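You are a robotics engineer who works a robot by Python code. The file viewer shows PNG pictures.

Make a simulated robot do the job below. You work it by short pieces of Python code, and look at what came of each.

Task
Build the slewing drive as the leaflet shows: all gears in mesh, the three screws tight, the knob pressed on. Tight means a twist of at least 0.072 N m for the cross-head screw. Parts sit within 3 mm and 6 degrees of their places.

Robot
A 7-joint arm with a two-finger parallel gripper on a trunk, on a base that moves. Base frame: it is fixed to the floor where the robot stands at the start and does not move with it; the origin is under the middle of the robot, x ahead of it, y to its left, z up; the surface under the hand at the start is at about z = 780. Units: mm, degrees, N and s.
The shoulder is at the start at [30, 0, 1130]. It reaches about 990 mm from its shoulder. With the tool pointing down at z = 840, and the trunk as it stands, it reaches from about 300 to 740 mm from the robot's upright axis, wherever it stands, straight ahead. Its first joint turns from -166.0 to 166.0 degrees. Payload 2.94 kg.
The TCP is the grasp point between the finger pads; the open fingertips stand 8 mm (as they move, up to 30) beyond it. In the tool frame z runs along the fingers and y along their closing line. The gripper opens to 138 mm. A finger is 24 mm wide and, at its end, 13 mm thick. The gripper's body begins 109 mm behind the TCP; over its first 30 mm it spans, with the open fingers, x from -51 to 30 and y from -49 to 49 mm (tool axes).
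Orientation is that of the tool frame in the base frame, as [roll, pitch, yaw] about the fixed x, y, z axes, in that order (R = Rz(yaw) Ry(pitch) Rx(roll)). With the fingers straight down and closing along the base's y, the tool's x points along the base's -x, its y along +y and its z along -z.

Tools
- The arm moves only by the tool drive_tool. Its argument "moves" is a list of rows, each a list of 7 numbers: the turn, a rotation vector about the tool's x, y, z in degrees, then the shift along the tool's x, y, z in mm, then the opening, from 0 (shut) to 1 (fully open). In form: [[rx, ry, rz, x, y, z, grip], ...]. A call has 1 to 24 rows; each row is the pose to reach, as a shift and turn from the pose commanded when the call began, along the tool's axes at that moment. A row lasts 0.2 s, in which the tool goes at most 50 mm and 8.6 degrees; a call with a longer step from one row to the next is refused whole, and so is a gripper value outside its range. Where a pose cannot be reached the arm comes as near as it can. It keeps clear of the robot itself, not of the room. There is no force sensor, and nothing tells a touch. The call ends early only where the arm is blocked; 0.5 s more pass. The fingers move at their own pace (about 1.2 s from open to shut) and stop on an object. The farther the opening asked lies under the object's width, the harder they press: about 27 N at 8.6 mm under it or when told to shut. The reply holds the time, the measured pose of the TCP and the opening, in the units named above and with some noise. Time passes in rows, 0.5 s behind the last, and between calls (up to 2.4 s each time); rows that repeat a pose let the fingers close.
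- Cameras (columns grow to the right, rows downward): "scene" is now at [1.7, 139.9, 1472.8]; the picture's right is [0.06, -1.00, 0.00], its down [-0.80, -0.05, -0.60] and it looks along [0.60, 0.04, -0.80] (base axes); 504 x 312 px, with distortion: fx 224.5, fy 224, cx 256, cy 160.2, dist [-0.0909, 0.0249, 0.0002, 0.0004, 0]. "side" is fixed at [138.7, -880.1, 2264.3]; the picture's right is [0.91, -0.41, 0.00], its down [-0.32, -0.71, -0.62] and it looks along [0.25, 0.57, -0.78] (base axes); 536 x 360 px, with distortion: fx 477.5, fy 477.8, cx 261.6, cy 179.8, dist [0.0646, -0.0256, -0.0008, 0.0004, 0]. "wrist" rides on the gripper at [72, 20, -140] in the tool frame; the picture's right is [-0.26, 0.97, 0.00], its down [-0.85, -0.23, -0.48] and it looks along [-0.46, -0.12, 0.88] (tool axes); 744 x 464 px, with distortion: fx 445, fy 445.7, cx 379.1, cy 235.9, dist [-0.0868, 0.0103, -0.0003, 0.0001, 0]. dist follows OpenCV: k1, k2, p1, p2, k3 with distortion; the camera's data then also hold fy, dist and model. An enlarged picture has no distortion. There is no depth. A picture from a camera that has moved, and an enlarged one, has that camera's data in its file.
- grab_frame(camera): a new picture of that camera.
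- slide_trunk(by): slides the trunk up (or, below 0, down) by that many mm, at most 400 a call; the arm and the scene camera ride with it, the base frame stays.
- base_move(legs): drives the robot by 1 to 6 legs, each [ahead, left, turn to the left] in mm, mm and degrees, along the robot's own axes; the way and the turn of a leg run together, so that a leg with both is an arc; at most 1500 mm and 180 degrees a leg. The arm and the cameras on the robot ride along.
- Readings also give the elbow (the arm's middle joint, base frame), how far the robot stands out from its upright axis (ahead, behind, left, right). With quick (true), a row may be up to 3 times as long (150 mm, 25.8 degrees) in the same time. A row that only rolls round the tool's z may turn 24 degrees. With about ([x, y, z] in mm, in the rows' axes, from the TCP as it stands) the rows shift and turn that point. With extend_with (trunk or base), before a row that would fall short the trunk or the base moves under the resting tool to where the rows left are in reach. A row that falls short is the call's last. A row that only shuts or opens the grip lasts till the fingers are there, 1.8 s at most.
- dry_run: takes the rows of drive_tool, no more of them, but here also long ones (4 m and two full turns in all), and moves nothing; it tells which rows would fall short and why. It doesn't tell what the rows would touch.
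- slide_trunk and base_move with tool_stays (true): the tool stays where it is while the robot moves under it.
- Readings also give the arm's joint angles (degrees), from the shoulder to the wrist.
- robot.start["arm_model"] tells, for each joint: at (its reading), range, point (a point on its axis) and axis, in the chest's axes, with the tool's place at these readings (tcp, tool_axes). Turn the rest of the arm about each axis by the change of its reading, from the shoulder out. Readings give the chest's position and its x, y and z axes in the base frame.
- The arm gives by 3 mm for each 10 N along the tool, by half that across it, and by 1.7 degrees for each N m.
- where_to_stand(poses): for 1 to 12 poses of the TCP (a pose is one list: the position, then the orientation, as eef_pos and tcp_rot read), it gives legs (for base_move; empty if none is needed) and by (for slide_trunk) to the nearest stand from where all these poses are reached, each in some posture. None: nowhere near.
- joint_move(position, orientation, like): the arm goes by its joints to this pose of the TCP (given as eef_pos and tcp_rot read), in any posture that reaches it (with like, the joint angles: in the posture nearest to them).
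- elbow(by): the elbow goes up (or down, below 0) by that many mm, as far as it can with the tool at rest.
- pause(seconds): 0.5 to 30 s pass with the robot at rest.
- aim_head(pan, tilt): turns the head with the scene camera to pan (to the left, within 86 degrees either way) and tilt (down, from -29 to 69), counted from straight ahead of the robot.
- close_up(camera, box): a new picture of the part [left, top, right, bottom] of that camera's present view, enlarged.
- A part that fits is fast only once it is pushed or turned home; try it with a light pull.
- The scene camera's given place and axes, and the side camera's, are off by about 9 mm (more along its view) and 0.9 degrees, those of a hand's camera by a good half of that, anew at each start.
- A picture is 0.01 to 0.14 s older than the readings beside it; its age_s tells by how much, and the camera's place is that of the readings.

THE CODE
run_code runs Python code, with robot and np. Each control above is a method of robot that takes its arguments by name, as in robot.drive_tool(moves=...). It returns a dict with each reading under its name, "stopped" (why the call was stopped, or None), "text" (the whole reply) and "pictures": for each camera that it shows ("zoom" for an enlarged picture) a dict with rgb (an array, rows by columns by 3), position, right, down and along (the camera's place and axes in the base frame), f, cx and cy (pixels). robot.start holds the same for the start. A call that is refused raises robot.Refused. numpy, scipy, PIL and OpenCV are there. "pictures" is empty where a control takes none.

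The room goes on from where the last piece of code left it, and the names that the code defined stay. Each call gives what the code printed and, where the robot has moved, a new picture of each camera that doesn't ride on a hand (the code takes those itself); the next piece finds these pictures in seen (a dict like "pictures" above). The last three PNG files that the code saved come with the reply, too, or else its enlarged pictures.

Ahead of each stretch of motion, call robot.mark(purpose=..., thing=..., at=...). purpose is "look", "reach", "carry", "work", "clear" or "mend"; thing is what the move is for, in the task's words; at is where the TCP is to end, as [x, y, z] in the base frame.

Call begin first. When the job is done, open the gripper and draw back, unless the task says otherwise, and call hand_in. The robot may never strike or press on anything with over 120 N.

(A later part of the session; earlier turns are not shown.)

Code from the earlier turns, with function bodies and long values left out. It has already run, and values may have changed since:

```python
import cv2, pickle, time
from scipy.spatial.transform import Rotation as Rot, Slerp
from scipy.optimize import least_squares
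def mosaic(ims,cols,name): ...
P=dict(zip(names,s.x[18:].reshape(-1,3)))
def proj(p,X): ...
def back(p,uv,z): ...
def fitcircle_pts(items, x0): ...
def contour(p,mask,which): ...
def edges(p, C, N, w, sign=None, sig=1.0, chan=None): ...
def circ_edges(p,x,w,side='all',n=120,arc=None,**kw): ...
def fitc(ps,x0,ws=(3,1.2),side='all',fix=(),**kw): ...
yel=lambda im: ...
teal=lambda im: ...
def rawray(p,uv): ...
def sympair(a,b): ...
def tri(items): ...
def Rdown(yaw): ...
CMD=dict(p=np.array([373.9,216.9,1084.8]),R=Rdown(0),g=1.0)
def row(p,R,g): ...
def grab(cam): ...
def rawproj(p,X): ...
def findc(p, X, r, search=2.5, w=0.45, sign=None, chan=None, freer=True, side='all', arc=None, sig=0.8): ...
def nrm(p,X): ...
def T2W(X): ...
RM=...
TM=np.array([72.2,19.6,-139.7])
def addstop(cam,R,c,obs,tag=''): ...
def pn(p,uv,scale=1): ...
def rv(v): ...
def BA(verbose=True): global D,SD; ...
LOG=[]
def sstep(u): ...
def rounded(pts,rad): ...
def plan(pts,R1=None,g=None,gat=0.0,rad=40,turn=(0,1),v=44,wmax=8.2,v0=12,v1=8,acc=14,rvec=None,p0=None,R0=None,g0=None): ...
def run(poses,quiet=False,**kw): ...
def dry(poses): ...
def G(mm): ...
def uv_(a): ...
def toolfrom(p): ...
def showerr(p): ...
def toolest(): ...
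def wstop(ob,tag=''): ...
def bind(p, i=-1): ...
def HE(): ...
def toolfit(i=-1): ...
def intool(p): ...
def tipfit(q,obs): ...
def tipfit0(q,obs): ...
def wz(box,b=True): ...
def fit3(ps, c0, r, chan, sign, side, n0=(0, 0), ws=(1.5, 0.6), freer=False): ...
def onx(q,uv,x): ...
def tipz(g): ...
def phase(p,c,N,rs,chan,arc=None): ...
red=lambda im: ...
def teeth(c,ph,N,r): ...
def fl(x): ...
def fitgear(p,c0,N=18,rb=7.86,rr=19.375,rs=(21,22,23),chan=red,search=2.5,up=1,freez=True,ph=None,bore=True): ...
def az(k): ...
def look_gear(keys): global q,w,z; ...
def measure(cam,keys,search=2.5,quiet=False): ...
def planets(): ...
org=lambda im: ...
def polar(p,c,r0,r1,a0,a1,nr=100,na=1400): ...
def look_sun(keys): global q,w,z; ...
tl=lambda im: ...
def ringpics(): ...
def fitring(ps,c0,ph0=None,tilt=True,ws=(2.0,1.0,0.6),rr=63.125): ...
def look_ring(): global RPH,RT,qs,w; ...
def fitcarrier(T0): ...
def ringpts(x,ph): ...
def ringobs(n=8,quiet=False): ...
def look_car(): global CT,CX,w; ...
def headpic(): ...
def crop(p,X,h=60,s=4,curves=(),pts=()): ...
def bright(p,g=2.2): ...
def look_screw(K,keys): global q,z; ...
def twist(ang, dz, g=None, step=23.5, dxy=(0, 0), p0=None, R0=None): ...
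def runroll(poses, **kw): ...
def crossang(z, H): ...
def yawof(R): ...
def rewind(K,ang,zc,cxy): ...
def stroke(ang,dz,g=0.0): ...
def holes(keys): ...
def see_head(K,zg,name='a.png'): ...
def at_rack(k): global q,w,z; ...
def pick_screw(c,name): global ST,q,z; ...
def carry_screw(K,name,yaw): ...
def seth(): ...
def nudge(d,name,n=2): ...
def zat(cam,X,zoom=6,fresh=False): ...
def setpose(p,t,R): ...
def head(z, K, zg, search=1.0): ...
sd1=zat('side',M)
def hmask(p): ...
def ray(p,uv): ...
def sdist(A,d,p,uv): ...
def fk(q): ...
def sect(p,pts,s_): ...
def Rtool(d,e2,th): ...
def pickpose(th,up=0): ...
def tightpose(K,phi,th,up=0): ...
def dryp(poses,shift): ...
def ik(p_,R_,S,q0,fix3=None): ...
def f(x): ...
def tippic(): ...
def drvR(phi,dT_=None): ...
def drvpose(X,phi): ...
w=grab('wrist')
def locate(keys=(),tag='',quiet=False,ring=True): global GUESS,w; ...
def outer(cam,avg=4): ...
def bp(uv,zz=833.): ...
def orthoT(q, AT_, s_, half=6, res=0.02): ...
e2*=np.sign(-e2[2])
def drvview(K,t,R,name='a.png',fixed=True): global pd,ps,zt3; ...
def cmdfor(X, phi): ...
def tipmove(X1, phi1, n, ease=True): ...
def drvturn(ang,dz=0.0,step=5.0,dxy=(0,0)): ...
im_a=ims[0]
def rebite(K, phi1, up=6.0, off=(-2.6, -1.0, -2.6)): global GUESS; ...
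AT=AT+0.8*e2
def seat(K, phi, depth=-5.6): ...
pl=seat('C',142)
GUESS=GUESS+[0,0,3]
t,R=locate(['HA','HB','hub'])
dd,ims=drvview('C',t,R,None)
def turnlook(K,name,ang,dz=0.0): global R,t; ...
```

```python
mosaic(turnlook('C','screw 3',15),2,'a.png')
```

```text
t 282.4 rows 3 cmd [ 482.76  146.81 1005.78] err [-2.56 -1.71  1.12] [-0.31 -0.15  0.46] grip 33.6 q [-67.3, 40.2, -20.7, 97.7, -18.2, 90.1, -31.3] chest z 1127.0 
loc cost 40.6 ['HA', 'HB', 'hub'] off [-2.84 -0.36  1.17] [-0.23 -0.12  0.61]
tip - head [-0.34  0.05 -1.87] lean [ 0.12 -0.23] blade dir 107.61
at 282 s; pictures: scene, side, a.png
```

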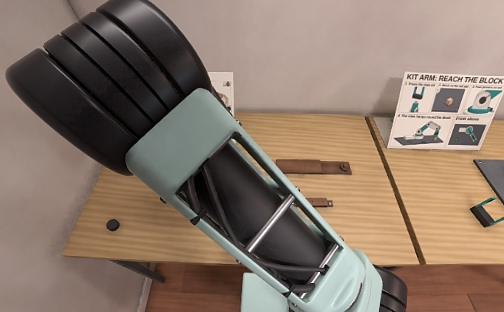

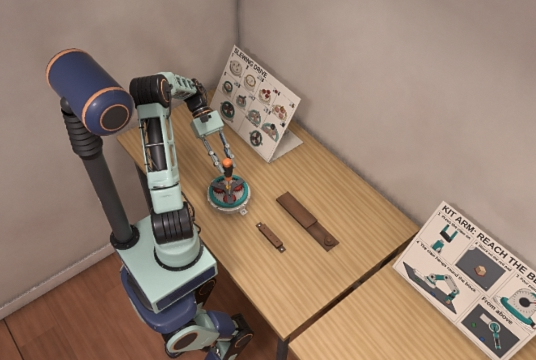

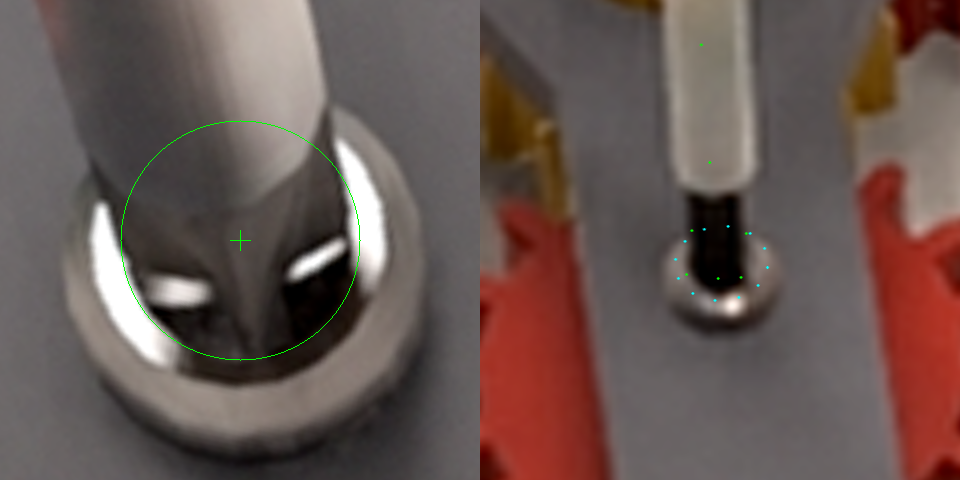

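```python
a=turnlook('C','screw 3',22); b=turnlook('C','screw 3',22); mosaic(a+b,4,'a.png')
```

```text
t 283.6 rows 5 cmd [ 489.63  146.31 1005.78] err [-1.93 -2.21  0.82] [-0.47  0.3   0.85] grip 33.6 q [-58.8, 45.7, -22.9, 87.7, -7.0, 99.6, -26.4] chest z 1130.2 
loc cost 65.1 ['HA', 'hub'] off [-1.74  0.18  1.87] [-0.33  0.28  0.95]
tip - head [-0.37  0.19 -1.11] lean [-0.28 -0.33] blade dir 85.95
t 285.1 rows 5 cmd [ 495.81  143.28 1005.78] err [-2.31 -1.68  0.92] [-0.16  0.33  0.55] grip 33.6 q [-51.1, 49.3, -26.6, 82.1, 5.3, 106.5, -19.3] chest z 1128.6 
loc cost 6.0 ['HA', 'hub'] off [-1.58 -0.79  0.46] [-0.06  0.23  0.62]
tip - head [-0.16  0.   -2.6 ] lean [-0.22 -0.06] blade dir 63.62
at 285 s; pictures: scene, side, a.png
```

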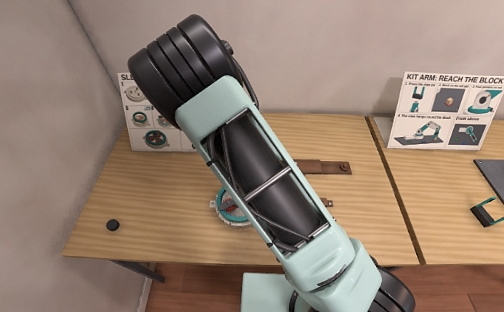

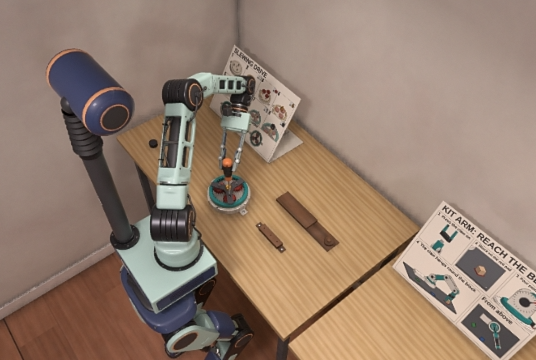

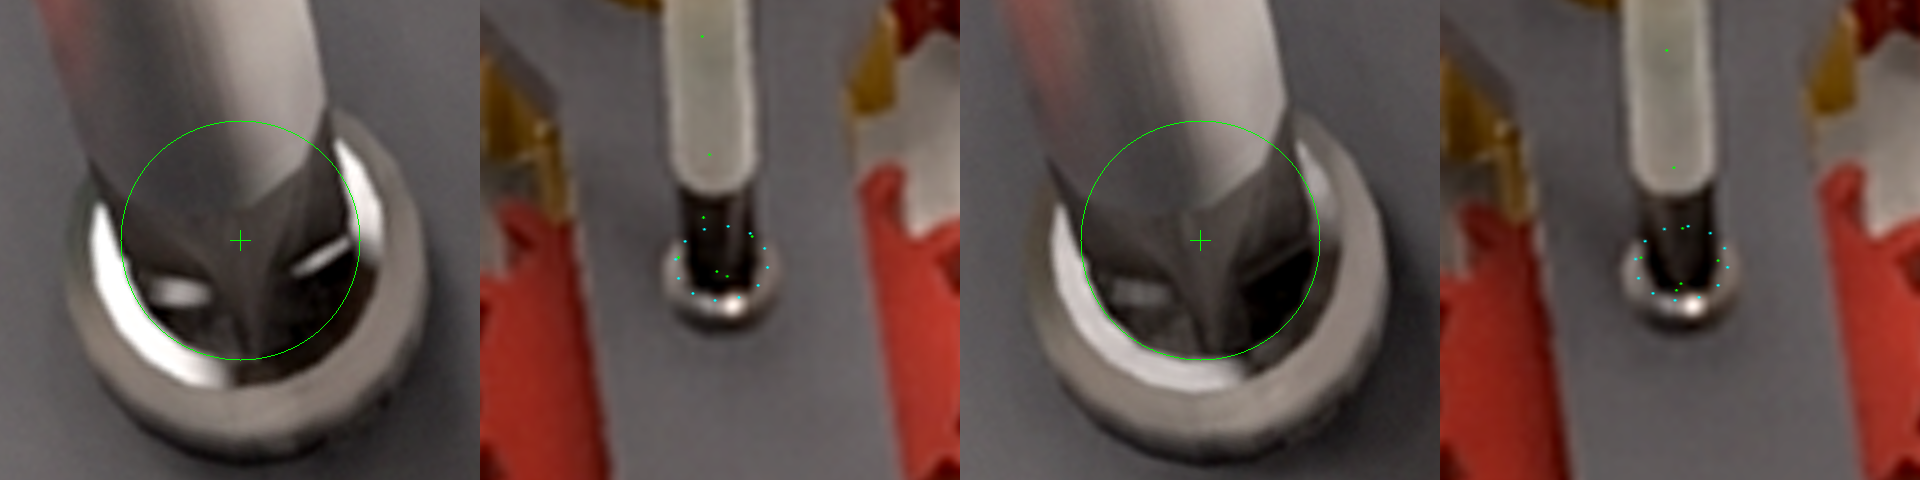

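```python
import inspect
t,R=locate(['HA','HB','hub'])
ims=[]
for K in 'CAB':
    z=zat('wrist',P['H'+K]-[0,0,1.5],6)
    ims.append(bright(z,1.6)['rgb'] if isinstance(bright(z,1.6),dict) else bright(z,1.6))
ims.append(w['rgb'])
mosaic(ims,2,'a.png')
```

```text
loc cost 6.6 ['HA', 'hub'] off [-1.56 -0.75  0.37] [-0.08  0.24  0.61]
at 285 s; pictures: a.png
```

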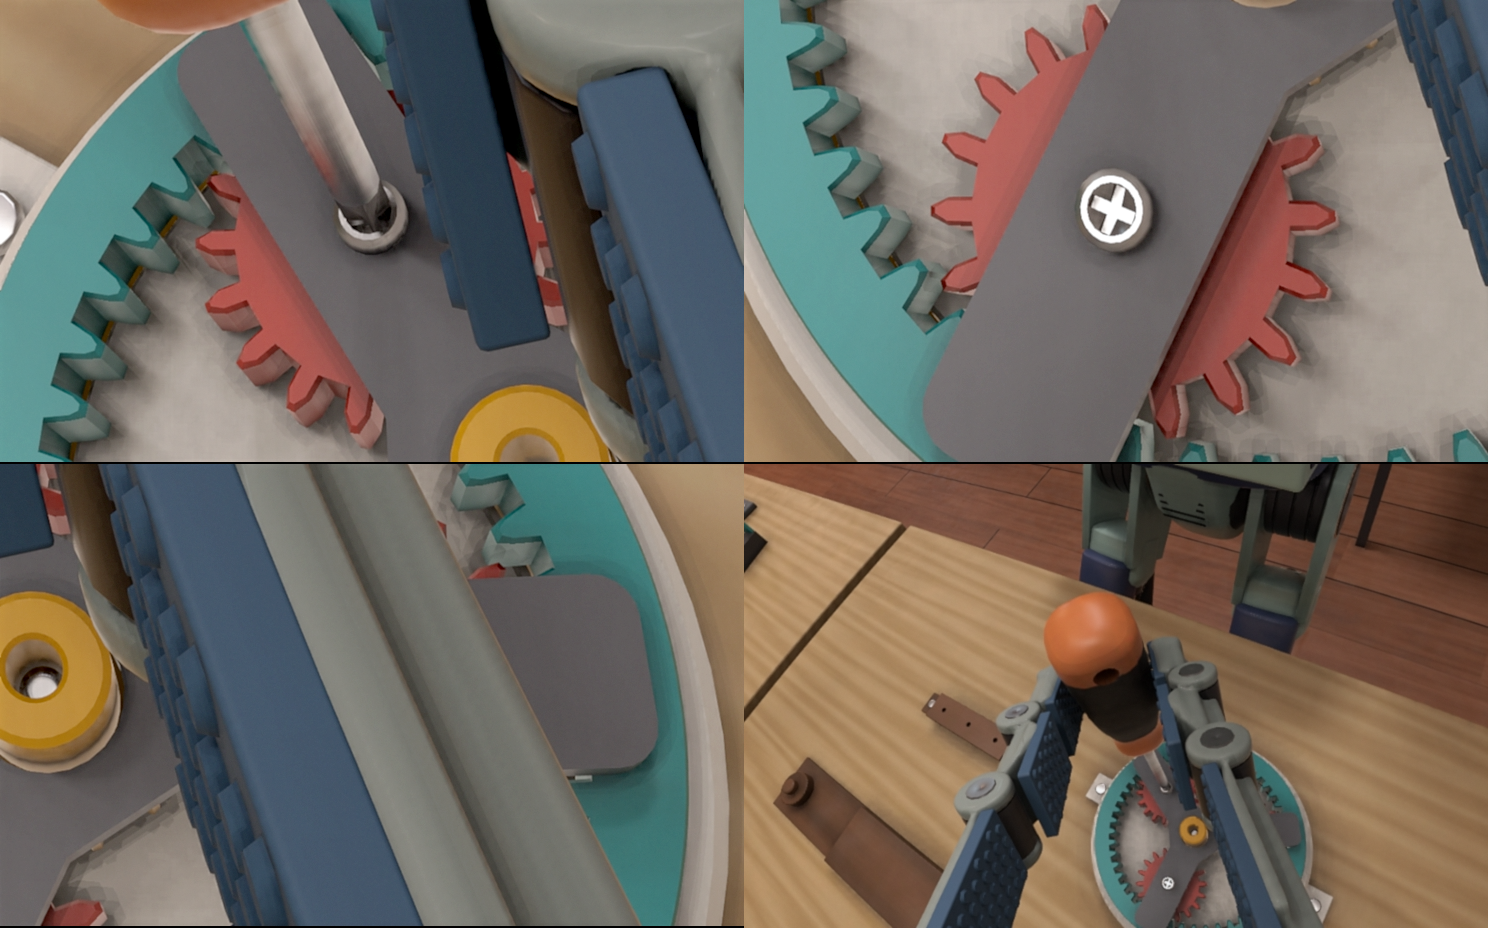

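```python
pl=rebite('C',144,up=4.0)
print(len(pl)); dry(pl)
robot.mark(purpose='work',thing='screw C (new bite with the screwdriver)',at=fl(pl[-1][0]))
r=run(pl)
t,R=locate(['HA','HB','hub']); dd,ims=drvview('C',t,R)
```

```text
14
t 288.5 rows 14 cmd [ 470.24  139.37 1015.43] err [-1.64 -1.77 -3.13] [ 0.03 -0.06  0.18] grip 33.6 q [-81.6, 22.0, -14.6, 127.2, -46.1, 69.3, -32.5] chest z 1127.9 
loc cost 12.6 ['HA', 'HB', 'hub'] off [-3.11 -1.4  -3.18] [ 0.04 -0.04  0.03]
tip - head [-1.13 -0.32  3.36] lean [0.04 0.04] blade dir 154.03
at 289 s; pictures: scene, side, a.png
```

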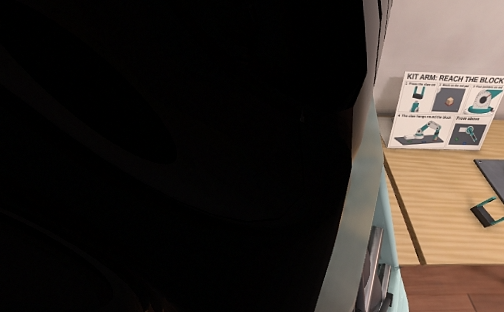

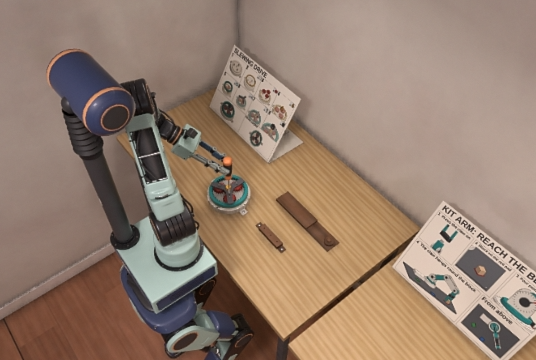

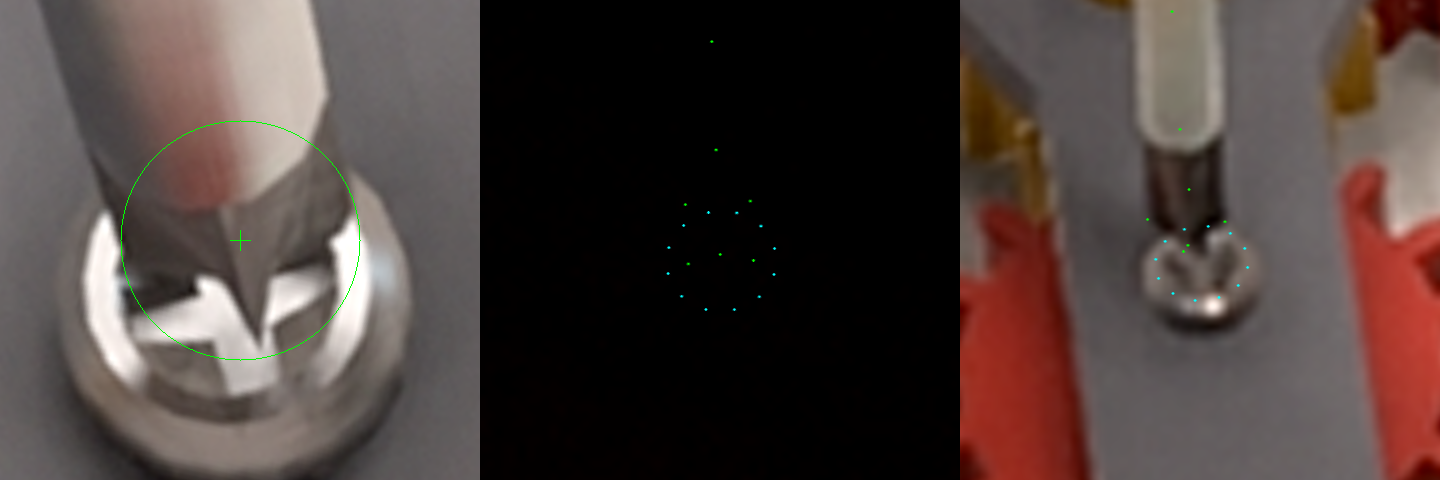

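```python
pl=seat('C',144); robot.mark(purpose='work',thing='screw C (tighten)',at=fl(pl[-1][0]))
r=run(pl); GUESS=GUESS+[0,0,3]
t,R=locate(['HA','HB','hub']); dd,im0=drvview('C',t,R,None)
mosaic([im0[0],im0[2]],2,'a.png')
```

```text
t 290.0 rows 7 cmd [ 470.74  139.77 1006.41] err [-1.04 -1.47  0.19] [-0.13 -0.18  0.1 ] grip 33.6 q [-81.3, 23.2, -14.5, 127.2, -46.3, 68.4, -31.8] chest z 1128.1 
loc cost 12.9 ['HA', 'HB', 'hub'] off [-2.9  -1.11 -0.53] [-0.13 -0.16  0.04]
tip - head [-0.05 -0.14 -2.95] lean [ 0.16 -0.13] blade dir 154.04
at 290 s; pictures: scene, side, a.png
```

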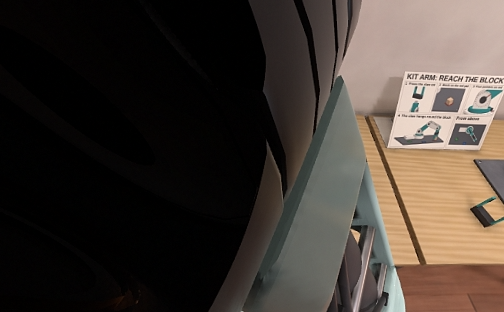

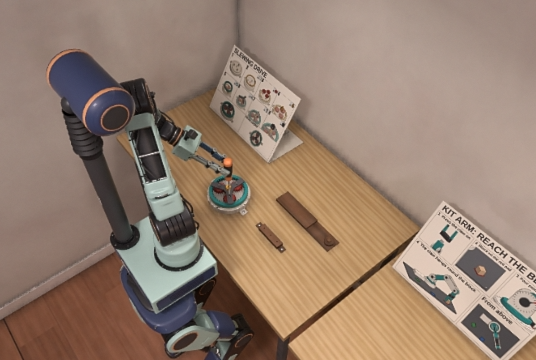

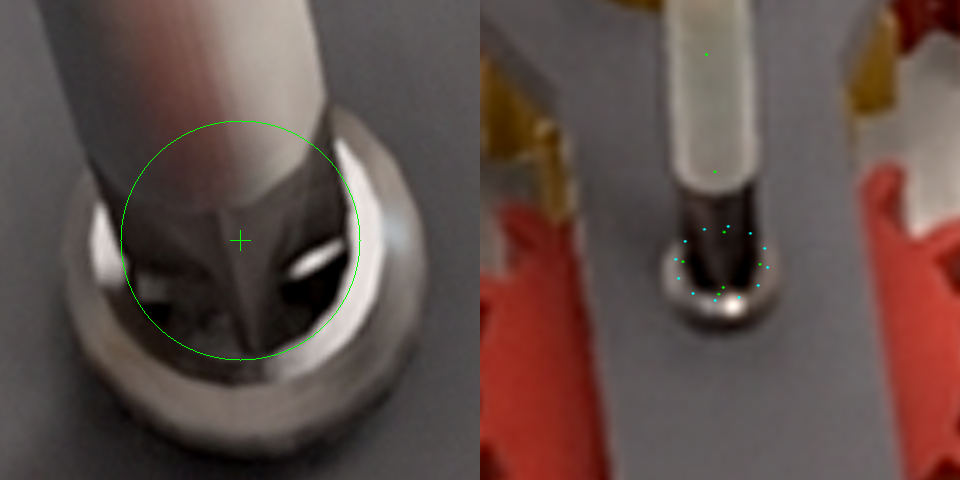

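```python
def yawread(n=12):
    E=[];Pz=[]
    for i in range(n):
        r=robot.grab_frame(camera='side')
        if 'tcp_rot' not in r: return None
        E.append(np.degrees((Rot.from_euler('xyz',r['tcp_rot'],degrees=True)*CMD['R'].inv()).as_rotvec())); Pz.append(np.array(r['eef_pos'])-CMD['p'])
    return np.mean(E,0),np.std(E,0),np.mean(Pz,0)
print(yawread(8))
im1=turnlook('C','screw C (tighten)',45,dz=1.0)
print(yawread(8))
mosaic([im0[0],im0[2]]+im1,2,'a.png')
```

```text
None
t 292.3 rows 9 cmd [ 482.53  146.96 1005.41] err [-1.93 -1.96 -0.01] [-0.3  -0.17  0.96] grip 33.6 q [-67.8, 39.2, -19.8, 99.1, -19.8, 89.1, -31.4] chest z 1128.3 
loc cost 26.4 ['HA', 'HB', 'hub'] off [-3.31 -1.33  0.96] [-0.21 -0.13  0.99]
tip - head [-0.27 -0.58 -2.45] lean [ 0.13 -0.21] blade dir 109.99
None
at 292 s; pictures: scene, side, a.png
```

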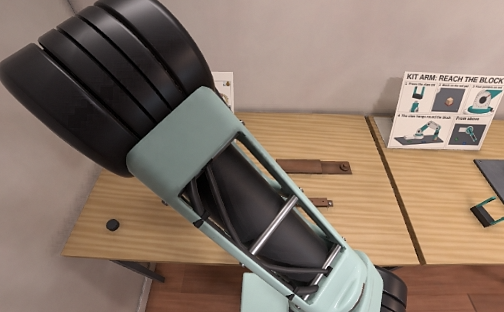

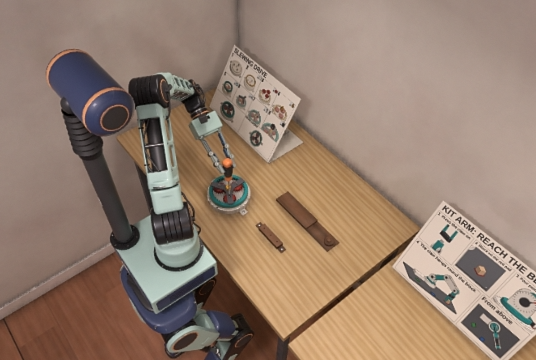

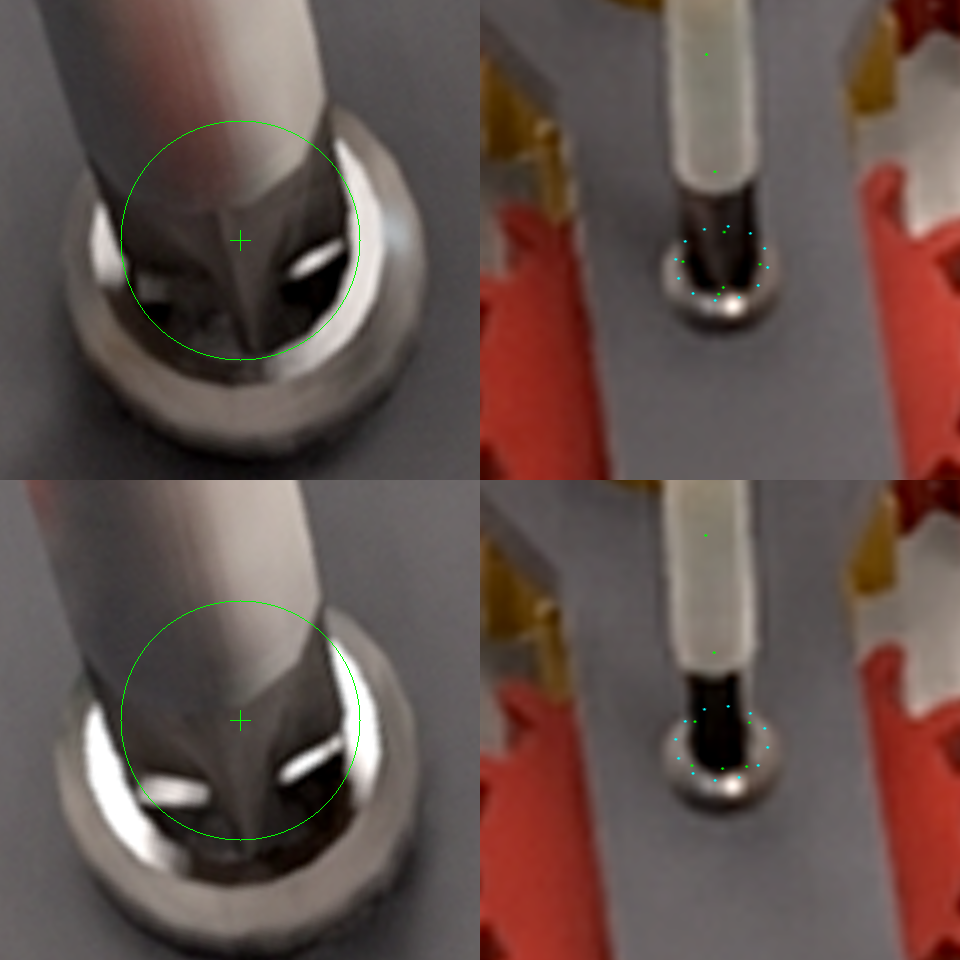

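```python
def desc(v,d=0):
    if isinstance(v,np.ndarray) and v.ndim==3: return str(v.shape)
    if isinstance(v,dict) and 'rgb' in v: return 'pic '+str(v.get('cam'))+str(v['rgb'].shape)+' f%.0f'%v['f']
    if isinstance(v,(list,tuple)) and d<2 and len(v) and len(v)<40:
        x=[desc(u,d+1) for u in v]
        if any(x): return str(x)[:200]
    if isinstance(v,dict) and d<2:
        x={k:desc(u,d+1) for k,u in list(v.items())[:30]}; x={k:u for k,u in x.items() if u}
        if x: return str(x)[:200]
    return None
for k,v in list(globals().items()):
    if k.startswith('__'): continue
    s_=desc(v)
    if s_: print(k,s_)
import os; print(os.listdir('.'))
```

```text
seen {'scene': 'pic None(312, 504, 3) f224', 'side': 'pic None(360, 536, 3) f478'}
p pic wrist(462, 744, 3) f2589
V0 {'s1': 'pic scene(313, 504, 3) f1340', 'w1': 'pic wrist(462, 744, 3) f1200', 'd1': 'pic side(357, 536, 3) f2136', 's2': 'pic scene(313, 504, 3) f1144', 'w2': 'pic wrist(462, 744, 3) f953', 'd2': 'pic 
W ['pic scene(313, 504, 3) f1144', 'pic side(357, 536, 3) f2136', 'pic wrist(462, 744, 3) f953']
sc pic scene(312, 504, 3) f224
sd pic side(360, 536, 3) f478
z pic wrist(462, 744, 3) f2490
a ['(480, 480, 3)', '(480, 480, 3)']
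RAW {'wrist': 'pic wrist(464, 744, 3) f445', 'scene': 'pic scene(312, 504, 3) f224', 'side': 'pic side(360, 536, 3) f478'}
w pic wrist(464, 744, 3) f445
V1 {'wb': 'pic wrist(462, 744, 3) f2487', 'sb': 'pic scene(313, 504, 3) f1322', 'db': 'pic side(357, 536, 3) f2846', 'fa': 'pic wrist(462, 744, 3) f2496', 'fb': 'pic wrist(462, 744, 3) f2475', 'fc': 'pic
b ['(480, 480, 3)', '(480, 480, 3)']
pics {'pC': 'pic wrist(462, 744, 3) f2301', 'pin': 'pic wrist(462, 744, 3) f2329', 'P3': 'pic wrist(462, 744, 3) f2246'}
z1 (400, 400, 3)
z2 pic wrist(462, 744, 3) f2421
zt pic wrist(462, 744, 3) f2589
zb pic wrist(462, 744, 3) f2659
zw pic wrist(462, 744, 3) f700
_ ['(480, 480, 3)', '(480, 480, 3)', '(480, 480, 3)']
Wv ['pic scene(313, 504, 3) f1144', 'pic side(357, 536, 3) f2136', 'pic wrist(462, 744, 3) f700']
zs ['pic wrist(462, 744, 3) f1683', 'pic wrist(462, 744, 3) f1577', 'pic wrist(462, 744, 3) f1582', 'pic wrist(462, 744, 3) f1587', 'pic wrist(462, 744, 3) f1750']
z3 pic wrist(462, 744, 3) f2382
z4 pic wrist(462, 744, 3) f1682
zq pic wrist(462, 744, 3) f2276
ims ['(480, 480, 3)', '(480, 480, 3)', '(480, 480, 3)']
ZTIP pic wrist(462, 744, 3) f2425
ZSH pic wrist(462, 744, 3) f1815
im (462, 744, 3)
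ZR ['pic wrist(462, 744, 3) f1672', 'pic wrist(462, 744, 3) f1589']
sr pic scene(313, 504, 3) f1062
qs ['pic wrist(462, 744, 3) f1735', 'pic wrist(462, 744, 3) f1646', 'pic wrist(462, 744, 3) f1536', 'pic wrist(462, 744, 3) f1576', 'pic wrist(462, 744, 3) f1437']
ZH pic wrist(462, 744, 3) f1606
ZH2 pic wrist(462, 744, 3) f1645
im0 ['(480, 480, 3)', '(480, 480, 3)', '(480, 480, 3)']
qb pic wrist(462, 744, 3) f2659
im1 ['(480, 480, 3)', '(480, 480, 3)']
im2 (400, 400, 3)
im3 (400, 400, 3)
za pic wrist(462, 744, 3) f2659
zc pic wrist(462, 744, 3) f2659
zd pic wrist(462, 744, 3) f2659
zA pic wrist(462, 744, 3) f2555
imC (400, 400, 3)
imA (400, 400, 3)
imB (400, 400, 3)
sd1 pic side(357, 536, 3) f2846
sc1 pic scene(313, 504, 3) f1288
pairs ["['pic wrist(462, 744, 3) f1606', None, None]", "['pic wrist(462, 744, 3) f1606', None, None]", "['pic wrist(462, 744, 3) f1606', None, None]", "['pic side(357, 536, 3) f2846', None, None]", "['pic s
cv (500, 1000, 3)
zh pic wrist(462, 744, 3) f1134
pairs2 ["['pic wrist(462, 744, 3) f1606', None, None]", "['pic wrist(462, 744, 3) f1606', None, None]", "['pic wrist(462, 744, 3) f1606', None, None]", "['pic side(357, 536, 3) f2846', None, None]", "['pic s
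qh pic wrist(462, 744, 3) f1134
qt pic wrist(462, 744, 3) f2589
zt2 pic wrist(462, 744, 3) f2622
zt3 pic wrist(462, 744, 3) f2622
ps pic scene(313, 504, 3) f1324
pd pic side(357, 536, 3) f2846
acc (462, 744, 3)
zz pic wrist(462, 744, 3) f2622
zp pic wrist(462, 744, 3) f2622
im_a (480, 480, 3)
['now.json', '.link', '.new', 'a.png', '.mark', 'c.png', '.shown', 'printed.txt', 'pics', 'b.png']
at 292 s; pictures: none, as the robot has not moved
```

```python
grab('side'); pdn=outer('side',16)
print(sd1['cx'],sd1['cy'],sd1['along'],pdn['cx'],pdn['cy'],pdn['along'])
ims=[]
for p_ in (sd1,pdn):
    for K in 'CAB':
        ims.append(crop(bright(p_,1.5),P['H'+K],20,10))
mosaic(ims,3,'a.png')
```

```text
-174.1 82.1 [ 0.25  0.57 -0.78] 461.41793131081664 129.58305708505293 [ 0.25  0.57 -0.78]
at 292 s; pictures: a.png
```

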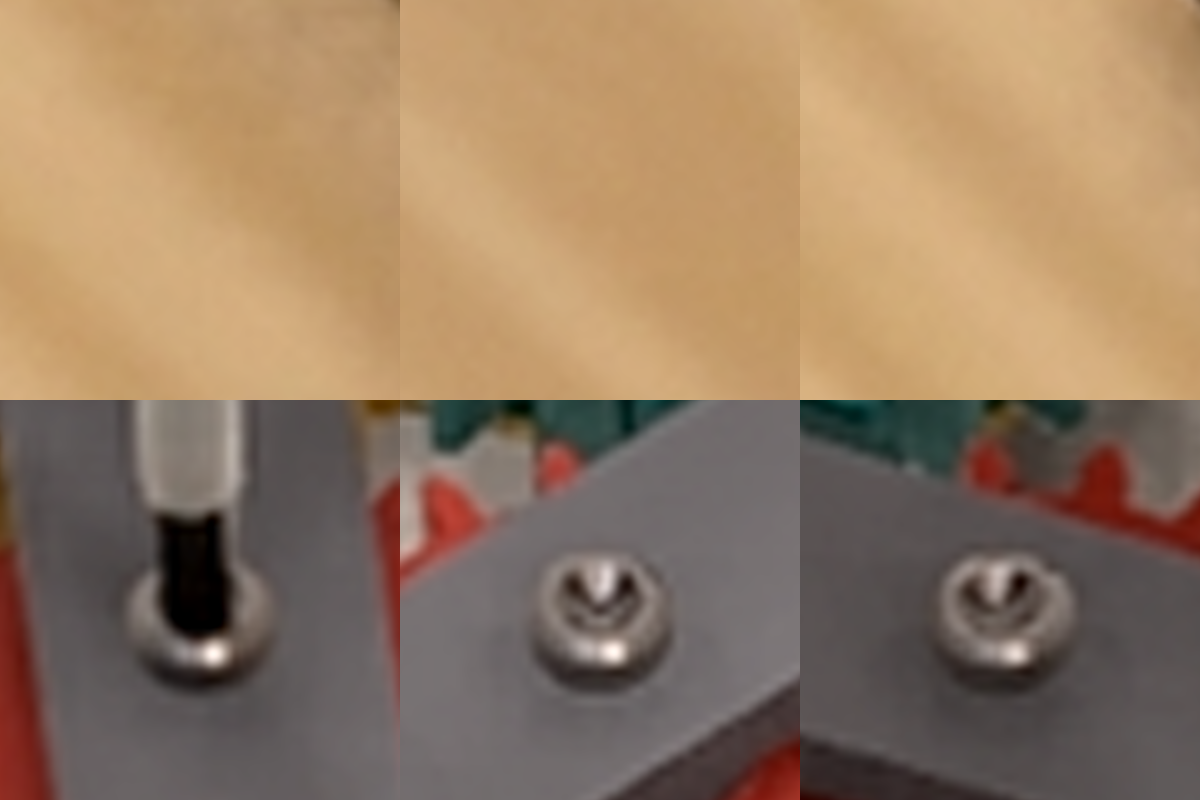

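```python
from scipy.ndimage import map_coordinates
def sideprof(p_,K,half=12):
    u,v=proj(p_,P['H'+K]); g=p_['rgb'].astype(float).mean(2)
    vv=v+np.arange(-8,14,0.05); 
    # highlight centre
    U,V=np.meshgrid(u+np.arange(-3,4,0.1),v+np.arange(3.6,7.5,0.05)); I=map_coordinates(g,[V,U],order=3); wgt=np.clip(I-0.75*I.max(),0,None)
    hu,hv=(U*wgt).sum()/wgt.sum()-u,(V*wgt).sum()/wgt.sum()-v
    pr=np.mean([map_coordinates(g,[vv,np.full_like(vv,u+du)],order=3) for du in (-1,0,1,2)],0)
    return hu,hv,vv-v,pr
cv=np.full((500,1000,3),255,np.uint8)
for K,c_ in zip('CAB',[(255,0,0),(0,160,0),(0,0,255)]):
    hu,hv,x,pr=sideprof(pdn,K); print(K,round(hu,2),round(hv,2),'min at',x[x>6.5][np.argmin(pr[x>6.5])])
    cv2.polylines(cv,[np.c_[(x+8)*45,490-pr*2.2].astype(np.int32)],False,c_,1)
print('px per mm of height',proj(pdn,P['HC']-[0,0,1])-proj(pdn,P['HC']))
from PIL import Image
Image.fromarray(cv).save('a.png')
fs=sorted(os.listdir('pics')); print(len(fs),fs[-10:])
```

```text
C 1.35 5.28 min at 7.8499999999999375
A 1.22 5.11 min at 7.399999999999949
B 1.47 5.25 min at 7.449999999999932
px per mm of height [0.06 0.96]
3340 ['995_scene.json', '995_scene.png', '995_side.json', '995_side.png', '997_zoom.json', '997_zoom.png', '998_wrist.json', '998_wrist.png', '999_zoom.json', '999_zoom.png']
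at 292 s; pictures: a.png
```

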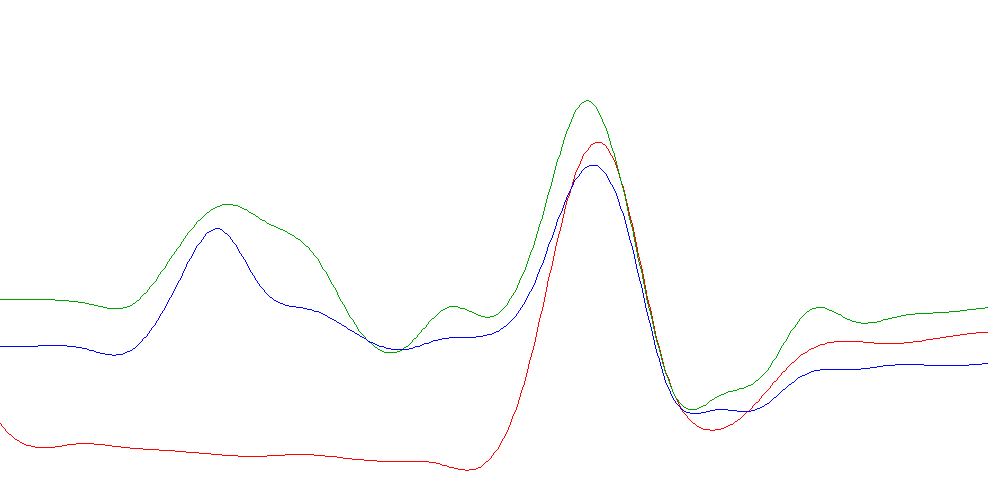

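```python
import json
zs_=sorted([int(f.split('_')[0]) for f in fs if f.endswith('_zoom.json')])
print(json.load(open(f'pics/{zs_[-1]}_zoom.json')))
L=[]
for n in zs_[-400:]:
    j=json.load(open(f'pics/{n}_zoom.json'))
    if abs(j['f']-2846)<40: L.append((n,round(j['cx'],1),round(j['cy'],1),j.get('t')))
print(L)
```

```text
{'position': [138.7, -880.1, 2264.3], 'right': [0.9132, -0.4076, 0.0], 'down': [-0.3185, -0.7136, -0.624], 'along': [0.2543, 0.5698, -0.7815], 'f': 2846.0, 'cx': 461.7, 'cy': 129.8, 'age_s': 0.02}
[(1317, 461.7, 129.8, None), (1318, 461.7, 129.8, None), (1337, 461.7, 129.8, None), (1338, 461.7, 129.8, None), (1418, 461.7, 129.8, None), (1419, 461.7, 129.8, None), (1461, 461.7, 129.8, None), (1462, 461.7, 129.8, None), (1501, 461.7, 129.8, None), (1502, 461.7, 129.8, None), (1541, 461.7, 129.8, None), (1542, 461.7, 129.8, None), (1578, 461.7, 129.8, None), (1579, 461.7, 129.8, None), (1597, 461.7, 129.8, None), (1598, 461.7, 129.8, None), (1655, 461.7, 129.8, None), (1656, 461.7, 129.8, None), (1698, 461.7, 129.8, None), (1699, 461.7, 129.8, None), (1739, 461.7, 129.8, None), (1740, 461.7, 129.8, None), (1744, 461.7, 129.8, None), (1745, 461.7, 129.8, None), (1746, 461.7, 129.8, None), (1747, 461.7, 129.8, None), (1748, 461.7, 129.8, None), (1749, 461.7, 129.8, None), (1750, 461.7, 129.8, None), (1751, 461.7, 129.8, None), (1752, 461.7, 129.8, None), (1753, 461.7, 129.8, None), (1754, 461.7, 129.8, None), (1755, 461.7, 129.8, None), (1756, 461.7, 129.8, None), (1757, 461.7, 129.8, None), (1758, 461.7, 129.8, None), (1759, 461.7, 129.8, None)]
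at 292 s; pictures: none, as the robot has not moved
```

```python
ids=[l[0] for l in L]; groups=[]
for n in ids:
    if groups and n-groups[-1][-1]<=1: groups[-1].append(n)
    else: groups.append([n])
def loadg(gp):
    q_=dict(pdn); q_['rgb']=np.mean([np.array(Image.open(f'pics/{n}_zoom.png').convert('RGB')).astype(np.float32) for n in gp],0); return q_
ims=[]
for gp in groups:
    q_=loadg(gp); print(gp[0],len(gp),[(K,np.round(sideprof(q_,K)[:2],2)) for K in 'CAB'])
    q_['rgb']=q_['rgb'].astype(np.uint8); ims.append(crop(bright(q_,1.5),P['HC'],14,10))
mosaic(ims,4,'a.png')
for l in LOG[-16:]:
    E2=l[1].apply(e2); print(l[6],round(np.degrees(np.arctan2(E2[1],E2[0])),1),l[0]+l[1].apply(AT)-P['HC'],l[2],l[3])
```

```text
1317 2 [('C', array([1.31, 5.13])), ('A', array([1.23, 5.11])), ('B', array([1.47, 5.25]))]
1337 2 [('C', array([1.34, 5.16])), ('A', array([1.25, 5.12])), ('B', array([1.44, 5.24]))]
1418 2 [('C', array([1.36, 5.24])), ('A', array([1.23, 5.1 ])), ('B', array([1.47, 5.23]))]
1461 2 [('C', array([1.36, 5.2 ])), ('A', array([1.24, 5.11])), ('B', array([1.49, 5.22]))]
1501 2 [('C', array([1.36, 5.17])), ('A', array([1.22, 5.1 ])), ('B', array([1.43, 5.24]))]
1541 2 [('C', array([1.36, 5.22])), ('A', array([1.24, 5.1 ])), ('B', array([1.47, 5.25]))]
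1578 2 [('C', array([1.39, 5.23])), ('A', array([1.23, 5.13])), ('B', array([1.46, 5.24]))]
1597 2 [('C', array([1.4 , 5.27])), ('A', array([1.24, 5.12])), ('B', array([1.45, 5.25]))]
1655 2 [('C', array([1.41, 5.28])), ('A', array([1.23, 5.11])), ('B', array([1.48, 5.23]))]
1698 2 [('C', array([1.4 , 5.28])), ('A', array([1.23, 5.1 ])), ('B', array([1.47, 5.22]))]
1739 2 [('C', array([1.35, 5.28])), ('A', array([1.23, 5.11])), ('B', array([1.47, 5.25]))]
1744 16 [('C', array([1.35, 5.28])), ('A', array([1.22, 5.11])), ('B', array([1.47, 5.25]))]
263.2 99.5 [365.23 -34.95 -48.75] [-0.49 -0.3  -0.18] [ 0.19 -0.23  0.35]
267.8 113.0 [-1.19  1.68 12.9 ] [-2.07 -1.5  -2.49] [ 0.04 -0.17  0.45]
269.1 100.4 [1.5  1.26 5.67] [-3.16 -1.41 -3.86] [-0.01 -0.12  0.26]
270.2 100.4 [ 2.35  1.81 -2.83] [-1.21 -1.56 -0.26] [-0.11 -0.08  0.48]
271.7 80.4 [ 2.63  1.81 -3.53] [-2.25 -1.4   1.14] [-0.02  0.06  0.22]
273.1 60.4 [ 2.89  1.72 -3.53] [-2.71 -0.79  1.64] [-0.37  0.21  0.6 ]
274.1 50.4 [ 3.01  1.64 -3.53] [-2.11 -1.82  1.44] [-0.22  0.25  0.62]
278.1 148.0 [1.36 1.16 8.56] [-2.56 -1.65 -1.85] [-0.02 -0.25 -0.04]
279.7 142.0 [ 1.94  1.1  -2.41] [-1.62 -1.73 -0.78] [-0.   -0.28  0.25]
281.4 112.0 [ 1.94  1.1  -3.11] [-2.9  -0.54  1.02] [-0.39 -0.16  0.9 ]
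282.4 97.0 [ 1.94  1.1  -3.11] [-2.56 -1.71  1.12] [-0.31 -0.15  0.46]
283.6 75.0 [ 1.94  1.1  -3.11] [-1.93 -2.21  0.82] [-0.47  0.3   0.85]
285.1 53.0 [ 1.94  1.1  -3.11] [-2.31 -1.68  0.92] [-0.16  0.33  0.55]
288.5 144.0 [1.84 0.94 6.54] [-1.64 -1.77 -3.13] [ 0.03 -0.06  0.18]
290.0 144.0 [ 2.34  1.34 -2.48] [-1.04 -1.47  0.19] [-0.13 -0.18  0.1 ]
292.3 99.0 [ 2.34  1.34 -3.48] [-1.93 -1.96 -0.01] [-0.3  -0.17  0.96]
at 292 s; pictures: a.png
```

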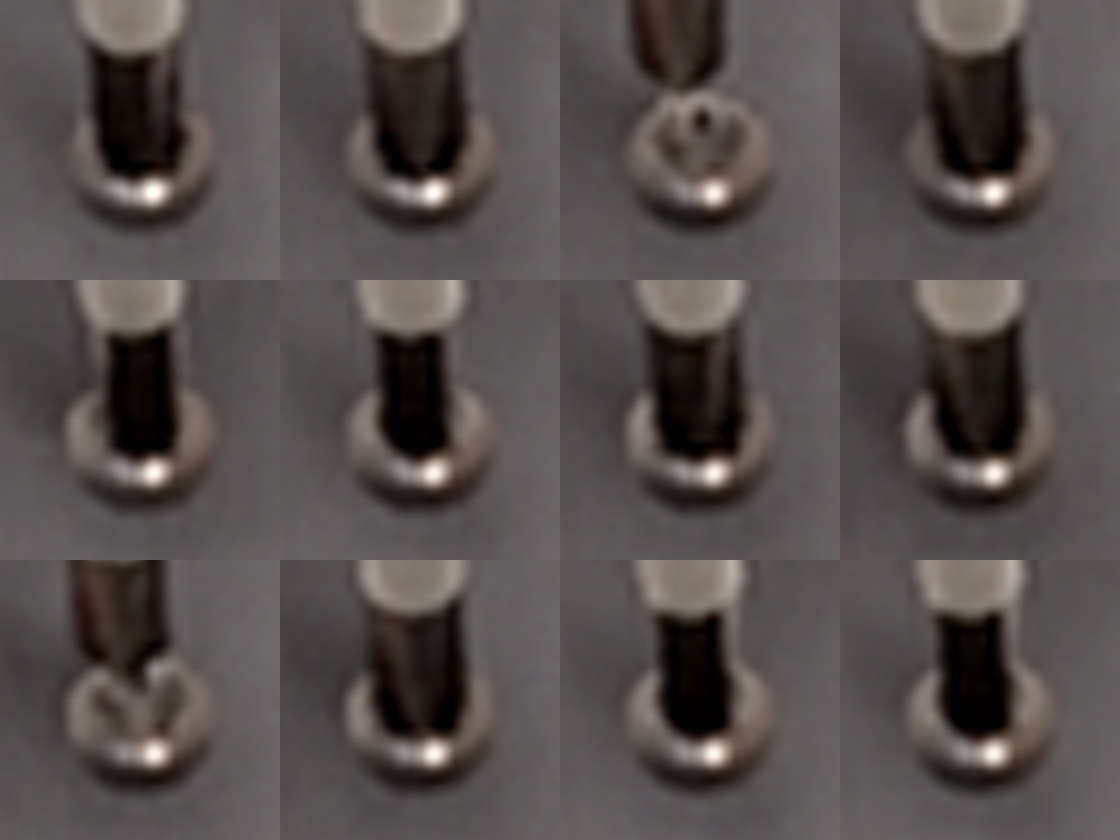

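```python
from scipy.ndimage import gaussian_filter
Gp={gp[0]:loadg(gp)['rgb'].mean(2) for gp in groups}
def reg(a_,b_,K,lo=0.5):
    u,v=proj(pdn,P['H'+K]); U,V=np.meshgrid(np.arange(-9,11,0.5),np.arange(-5,12,0.5)); 
    m=(((U-0.5)/9.5)**2+((V-2.2)/8.5)**2<1)&~((abs(U-0.3)<5.5)&(V<4.0))&(V>lo-3)
    A_=gaussian_filter(Gp[a_],0.6); B_=gaussian_filter(Gp[b_],0.6); Ia=map_coordinates(A_,[v+V[m],u+U[m]],order=3)
    f=lambda x: map_coordinates(B_,[v+V[m]+x[1],u+U[m]+x[0]],order=3)*x[2]+x[3]-Ia
    s=least_squares(f,[0,0,1,0],diff_step=None,x_scale=[1,1,1,50]); return np.round(s.x[:2],3),round(float(np.sqrt(np.mean(s.fun**2))),2)
for a_,b_ in [(1418,1655),(1461,1698),(1337,1597),(1541,1744),(1317,1744),(1597,1744)]:
    print(a_,b_,[(K,reg(a_,b_,K)) for K in 'CA'])
# older side close-ups that show the screws
Lo=[]
for n in zs_:
    j=json.load(open(f'pics/{n}_zoom.json'))
    if abs(j['position'][2]-2264.3)<1: Lo.append((n,j['f'],j['cx'],j['cy']))
print(Lo[:-39])
```

```text
1418 1655 [('C', (array([-0.  ,  0.04]), 2.91)), ('A', (array([-0.,  0.]), 0.61))]
1461 1698 [('C', (array([-0.01,  0.04]), 5.45)), ('A', (array([-0., -0.]), 0.55))]
1337 1597 [('C', (array([-0.  ,  0.04]), 4.54)), ('A', (array([ 0., -0.]), 2.21))]
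1541 1744 [('C', (array([-0.  ,  0.04]), 1.17)), ('A', (array([-0.,  0.]), 0.72))]
1317 1744 [('C', (array([-0.01, -0.  ]), 5.76)), ('A', (array([ 0.  , -0.03]), 2.36))]
1597 1744 [('C', (array([ 0.01, -0.01]), 3.29)), ('A', (array([ 0.01, -0.01]), 3.39))]
Traceback (most recent call last):
  File "code138", line 15, in <module>
    j=json.load(open(f'pics/{n}_zoom.json'))
                ~~~~^^^^^^^^^^^^^^^^^^^^^^^
FileNotFoundError: [Errno 2] No such file or directory: 'pics/2_zoom.json'
at 292 s; pictures: none, as the robot has not moved
```

```python
np.set_printoptions(precision=3,suppress=True)
fs=os.listdir('pics'); recs=[]
for f in fs:
    if f.endswith('.json'):
        n=int(f.split('_')[0])
        if n>1150:
            j=json.load(open('pics/'+f))
            if j['position'][2]<1300 and 'right' in j: recs.append((n,np.array(j['position']),np.array([j['right'],j['down'],j['along']]).T))
recs.sort(key=lambda x:x[0])
stops={}
for n,c,M in recs:
    Rt=Rot.from_matrix(M@RM.T); tt=c-Rt.apply(TM)
    k=int(np.argmin([np.linalg.norm(tt-l[0]-l[2])+3*np.degrees((Rt*l[1].inv()).magnitude()) for l in LOG[-16:]]))
    l=LOG[-16:][k]; stops.setdefault(k,[]).append((n,np.r_[tt-l[0],np.degrees((Rt*l[1].inv()).as_rotvec())]))
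for k in sorted(stops):
    l=LOG[-16:][k]; E2=l[1].apply(e2); a=np.array([x[1] for x in stops[k]])
    print(l[6],round(np.degrees(np.arctan2(E2[1],E2[0])),1),len(a),stops[k][0][0],stops[k][-1][0],'mean',a.mean(0),'sd',a.std(0)[3:],'end',l[3][2].round(2))
```

```text
263.2 99.5 8 1160 1174 mean [ 1.119 -0.24  24.639  0.16  -0.205  0.735] sd [0.035 0.01  0.376] end 0.35
267.8 113.0 20 1181 1225 mean [-3.162 -2.422 -2.17  -0.045 -0.13   0.326] sd [0. 0. 0.] end 0.45
269.1 100.4 26 1227 1252 mean [-2.115 -3.25  -2.592 -0.147 -0.047  0.359] sd [0. 0. 0.] end 0.26
270.2 100.4 50 1261 1734 mean [-3.133 -2.488 -0.114 -0.203 -0.109 -0.178] sd [0.04  0.048 0.385] end 0.48
271.7 80.4 26 1287 1312 mean [-3.429 -2.156  1.677 -0.14   0.104  0.366] sd [0. 0. 0.] end 0.22
273.1 60.4 12 1321 1332 mean [-2.153 -1.555  0.983 -0.17   0.181  0.451] sd [0. 0. 0.] end 0.6
274.1 50.4 32 1345 1376 mean [-2.005 -1.019  1.325 -0.19   0.347  0.582] sd [0. 0. 0.] end 0.62
278.1 148.0 35 1379 1413 mean [-1.595 -1.232 -3.538  0.003 -0.276  0.098] sd [0. 0. 0.] end -0.04
279.7 142.0 35 1422 1456 mean [-2.539 -2.169 -0.218 -0.039 -0.223  0.151] sd [0. 0. 0.] end 0.25
281.4 112.0 32 1465 1496 mean [-1.218 -1.368 -0.336 -0.303 -0.07   0.854] sd [0. 0. 0.] end 0.9
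282.4 97.0 32 1505 1536 mean [-2.923 -0.525  1.24  -0.309 -0.143  0.632] sd [0. 0. 0.] end 0.46
283.6 75.0 29 1545 1573 mean [-1.964 -0.576  0.266 -0.436  0.187  0.834] sd [0. 0. 0.] end 0.85
285.1 53.0 26 1581 1613 mean [-2.843 -2.482 -0.034 -0.182  0.309  0.592] sd [0. 0. 0.] end 0.55
288.5 144.0 35 1616 1650 mean [-3.059 -2.599 -3.52  -0.063 -0.01   0.011] sd [0. 0. 0.] end 0.18
290.0 144.0 35 1659 1693 mean [-3.384 -1.997 -0.245 -0.206 -0.16   0.048] sd [0. 0. 0.] end 0.1
at 292 s; pictures: none, as the robot has not moved
```

```python
GUESS=np.array([-2.6,-1.4,-2.8])
def rowsfor(K,phis):
    out=[]
    for ph in phis:
        p_,R_=cmdfor(P['H'+K]+[0,0,-3],ph); out.append((p_,R_,CMD['g']))
    return out
for K,phs in (('A',[107,80,60,50,47,100,140,100,60]),('B',[116,80,60,50,47,100,140,100,60])):
    for k in range(1,len(phs)+1):
        r=robot.dry_run(moves=[[float(x) for x in row(*q)] for q in rowsfor(K,phs[:k])]); print(K,phs[k-1],r['text'][:260].replace('\n',' '))
```

```text
A 107 every row is in reach
A 80 every row is in reach
A 60 every row is in reach
A 50 would fall short: row 4 (row 4: joint 6 at its end (1 is at the shoulder); short by 2.0 mm and 5.0 degrees; the last pose is in reach with the trunk moved by 50.0 mm; with extend_with the robot looks for a place from which the rows are in reach)
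A 47 would fall short: row 4, 5 (row 4: joint 6 at its end (1 is at the shoulder); short by 2.0 mm and 5.0 degrees; the last pose is in reach with the trunk moved by 50.0 mm; with extend_with the robot looks for a place from which the rows are in reach)
A 100 would fall short: row 4, 5 (row 4: joint 6 at its end (1 is at the shoulder); short by 2.0 mm and 5.0 degrees; another posture of the arm reaches the last pose; with extend_with the robot looks for a place from which the rows are in reach)
A 140 would fall short: row 4, 5 (row 4: joint 6 at its end (1 is at the shoulder); short by 2.0 mm and 5.0 degrees; another posture of the arm reaches the last pose; with extend_with the robot looks for a place from which the rows are in reach)
A 100 would fall short: row 4, 5 (row 4: joint 6 at its end (1 is at the shoulder); short by 2.0 mm and 5.0 degrees; another posture of the arm reaches the last pose; with extend_with the robot looks for a place from which the rows are in reach)
A 60 would fall short: row 4, 5 (row 4: joint 6 at its end (1 is at the shoulder); short by 2.0 mm and 5.0 degrees; another posture of the arm reaches the last pose; with extend_with the robot looks for a place from which the rows are in reach)
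B 116 every row is in reach
B 80 every row is in reach
B 60 every row is in reach
B 50 every row is in reach
B 47 every row is in reach
B 100 every row is in reach
B 140 every row is in reach
B 100 every row is in reach
B 60 every row is in reach
at 292 s; pictures: scene, side
```

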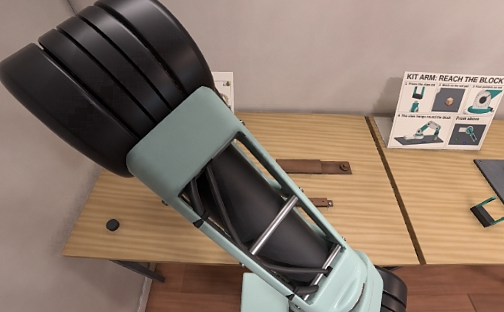

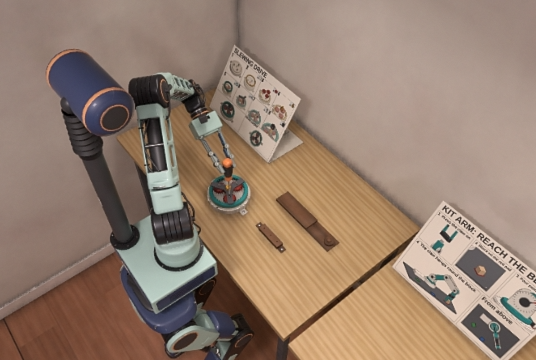

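```python
t,R=locate(['HA','HB','hub'])
def topview(K,half=6,res=0.025,dz=-2.6,navg=3):
    q_=zat('wrist',P['H'+K]); acc=q_['rgb'].astype(np.float32)
    for i in range(navg-1): acc+=zat('wrist',P['H'+K])['rgb']
    n=int(2*half/res); g=(np.arange(n)-(n-1)/2)*res
    X=P['H'+K]+[0,0,dz]+g[None,:,None]*np.array([1,0,0])-g[:,None,None]*np.array([0,1,0]); uv=proj(q_,X).astype(np.float32)
    return cv2.remap((acc/navg).astype(np.uint8),uv[...,0],uv[...,1],cv2.INTER_CUBIC)
def crossfit(im,res=0.025):
    g=gaussian_filter(im.astype(float).mean(2),2); n=g.shape[0]; best=[]
    s_=np.r_[np.linspace(1.0,2.2,5)]/res
    for cx_ in np.arange(-30,31,3):
        for cy_ in np.arange(-30,31,3):
            a=np.radians(np.arange(0,90,1.5))[:,None,None]+np.arange(4)[None,:,None]*np.pi/2
            f=lambda a: map_coordinates(g,[n/2+cy_-s_*np.sin(a),n/2+cx_+s_*np.cos(a)],order=1).mean((1,2))
            sc_=f(a)+0.7*(f(a+0.15)+f(a-0.15))-1.2*(f(a+0.6)+f(a-0.6)); k=np.argmax(sc_); best.append((sc_[k],k*1.5,cx_*res,-cy_*res))
    return max(best)
ims=[topview(K) for K in 'AB']; print([crossfit(i) for i in ims]); mosaic(ims,2,'a.png')
for K,phs in (('A',[107,80,60,100,153,100,62]),):
    print(robot.dry_run(moves=[[float(x) for x in row(*q)] for q in rowsfor(K,phs)])['text'])
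```

```text
loc cost 24.5 ['HA', 'HB', 'hub'] off [-3.274 -1.341  0.793] [-0.216 -0.134  0.997]
[(np.float64(222.78458508905575), np.float64(22.5), np.float64(0.07500000000000001), np.float64(0.15000000000000002)), (np.float64(298.88075264677553), np.float64(40.5), np.float64(-0.07500000000000001), np.float64(0.0))]
every row is in reach
at 292 s; pictures: scene, side, a.png
```

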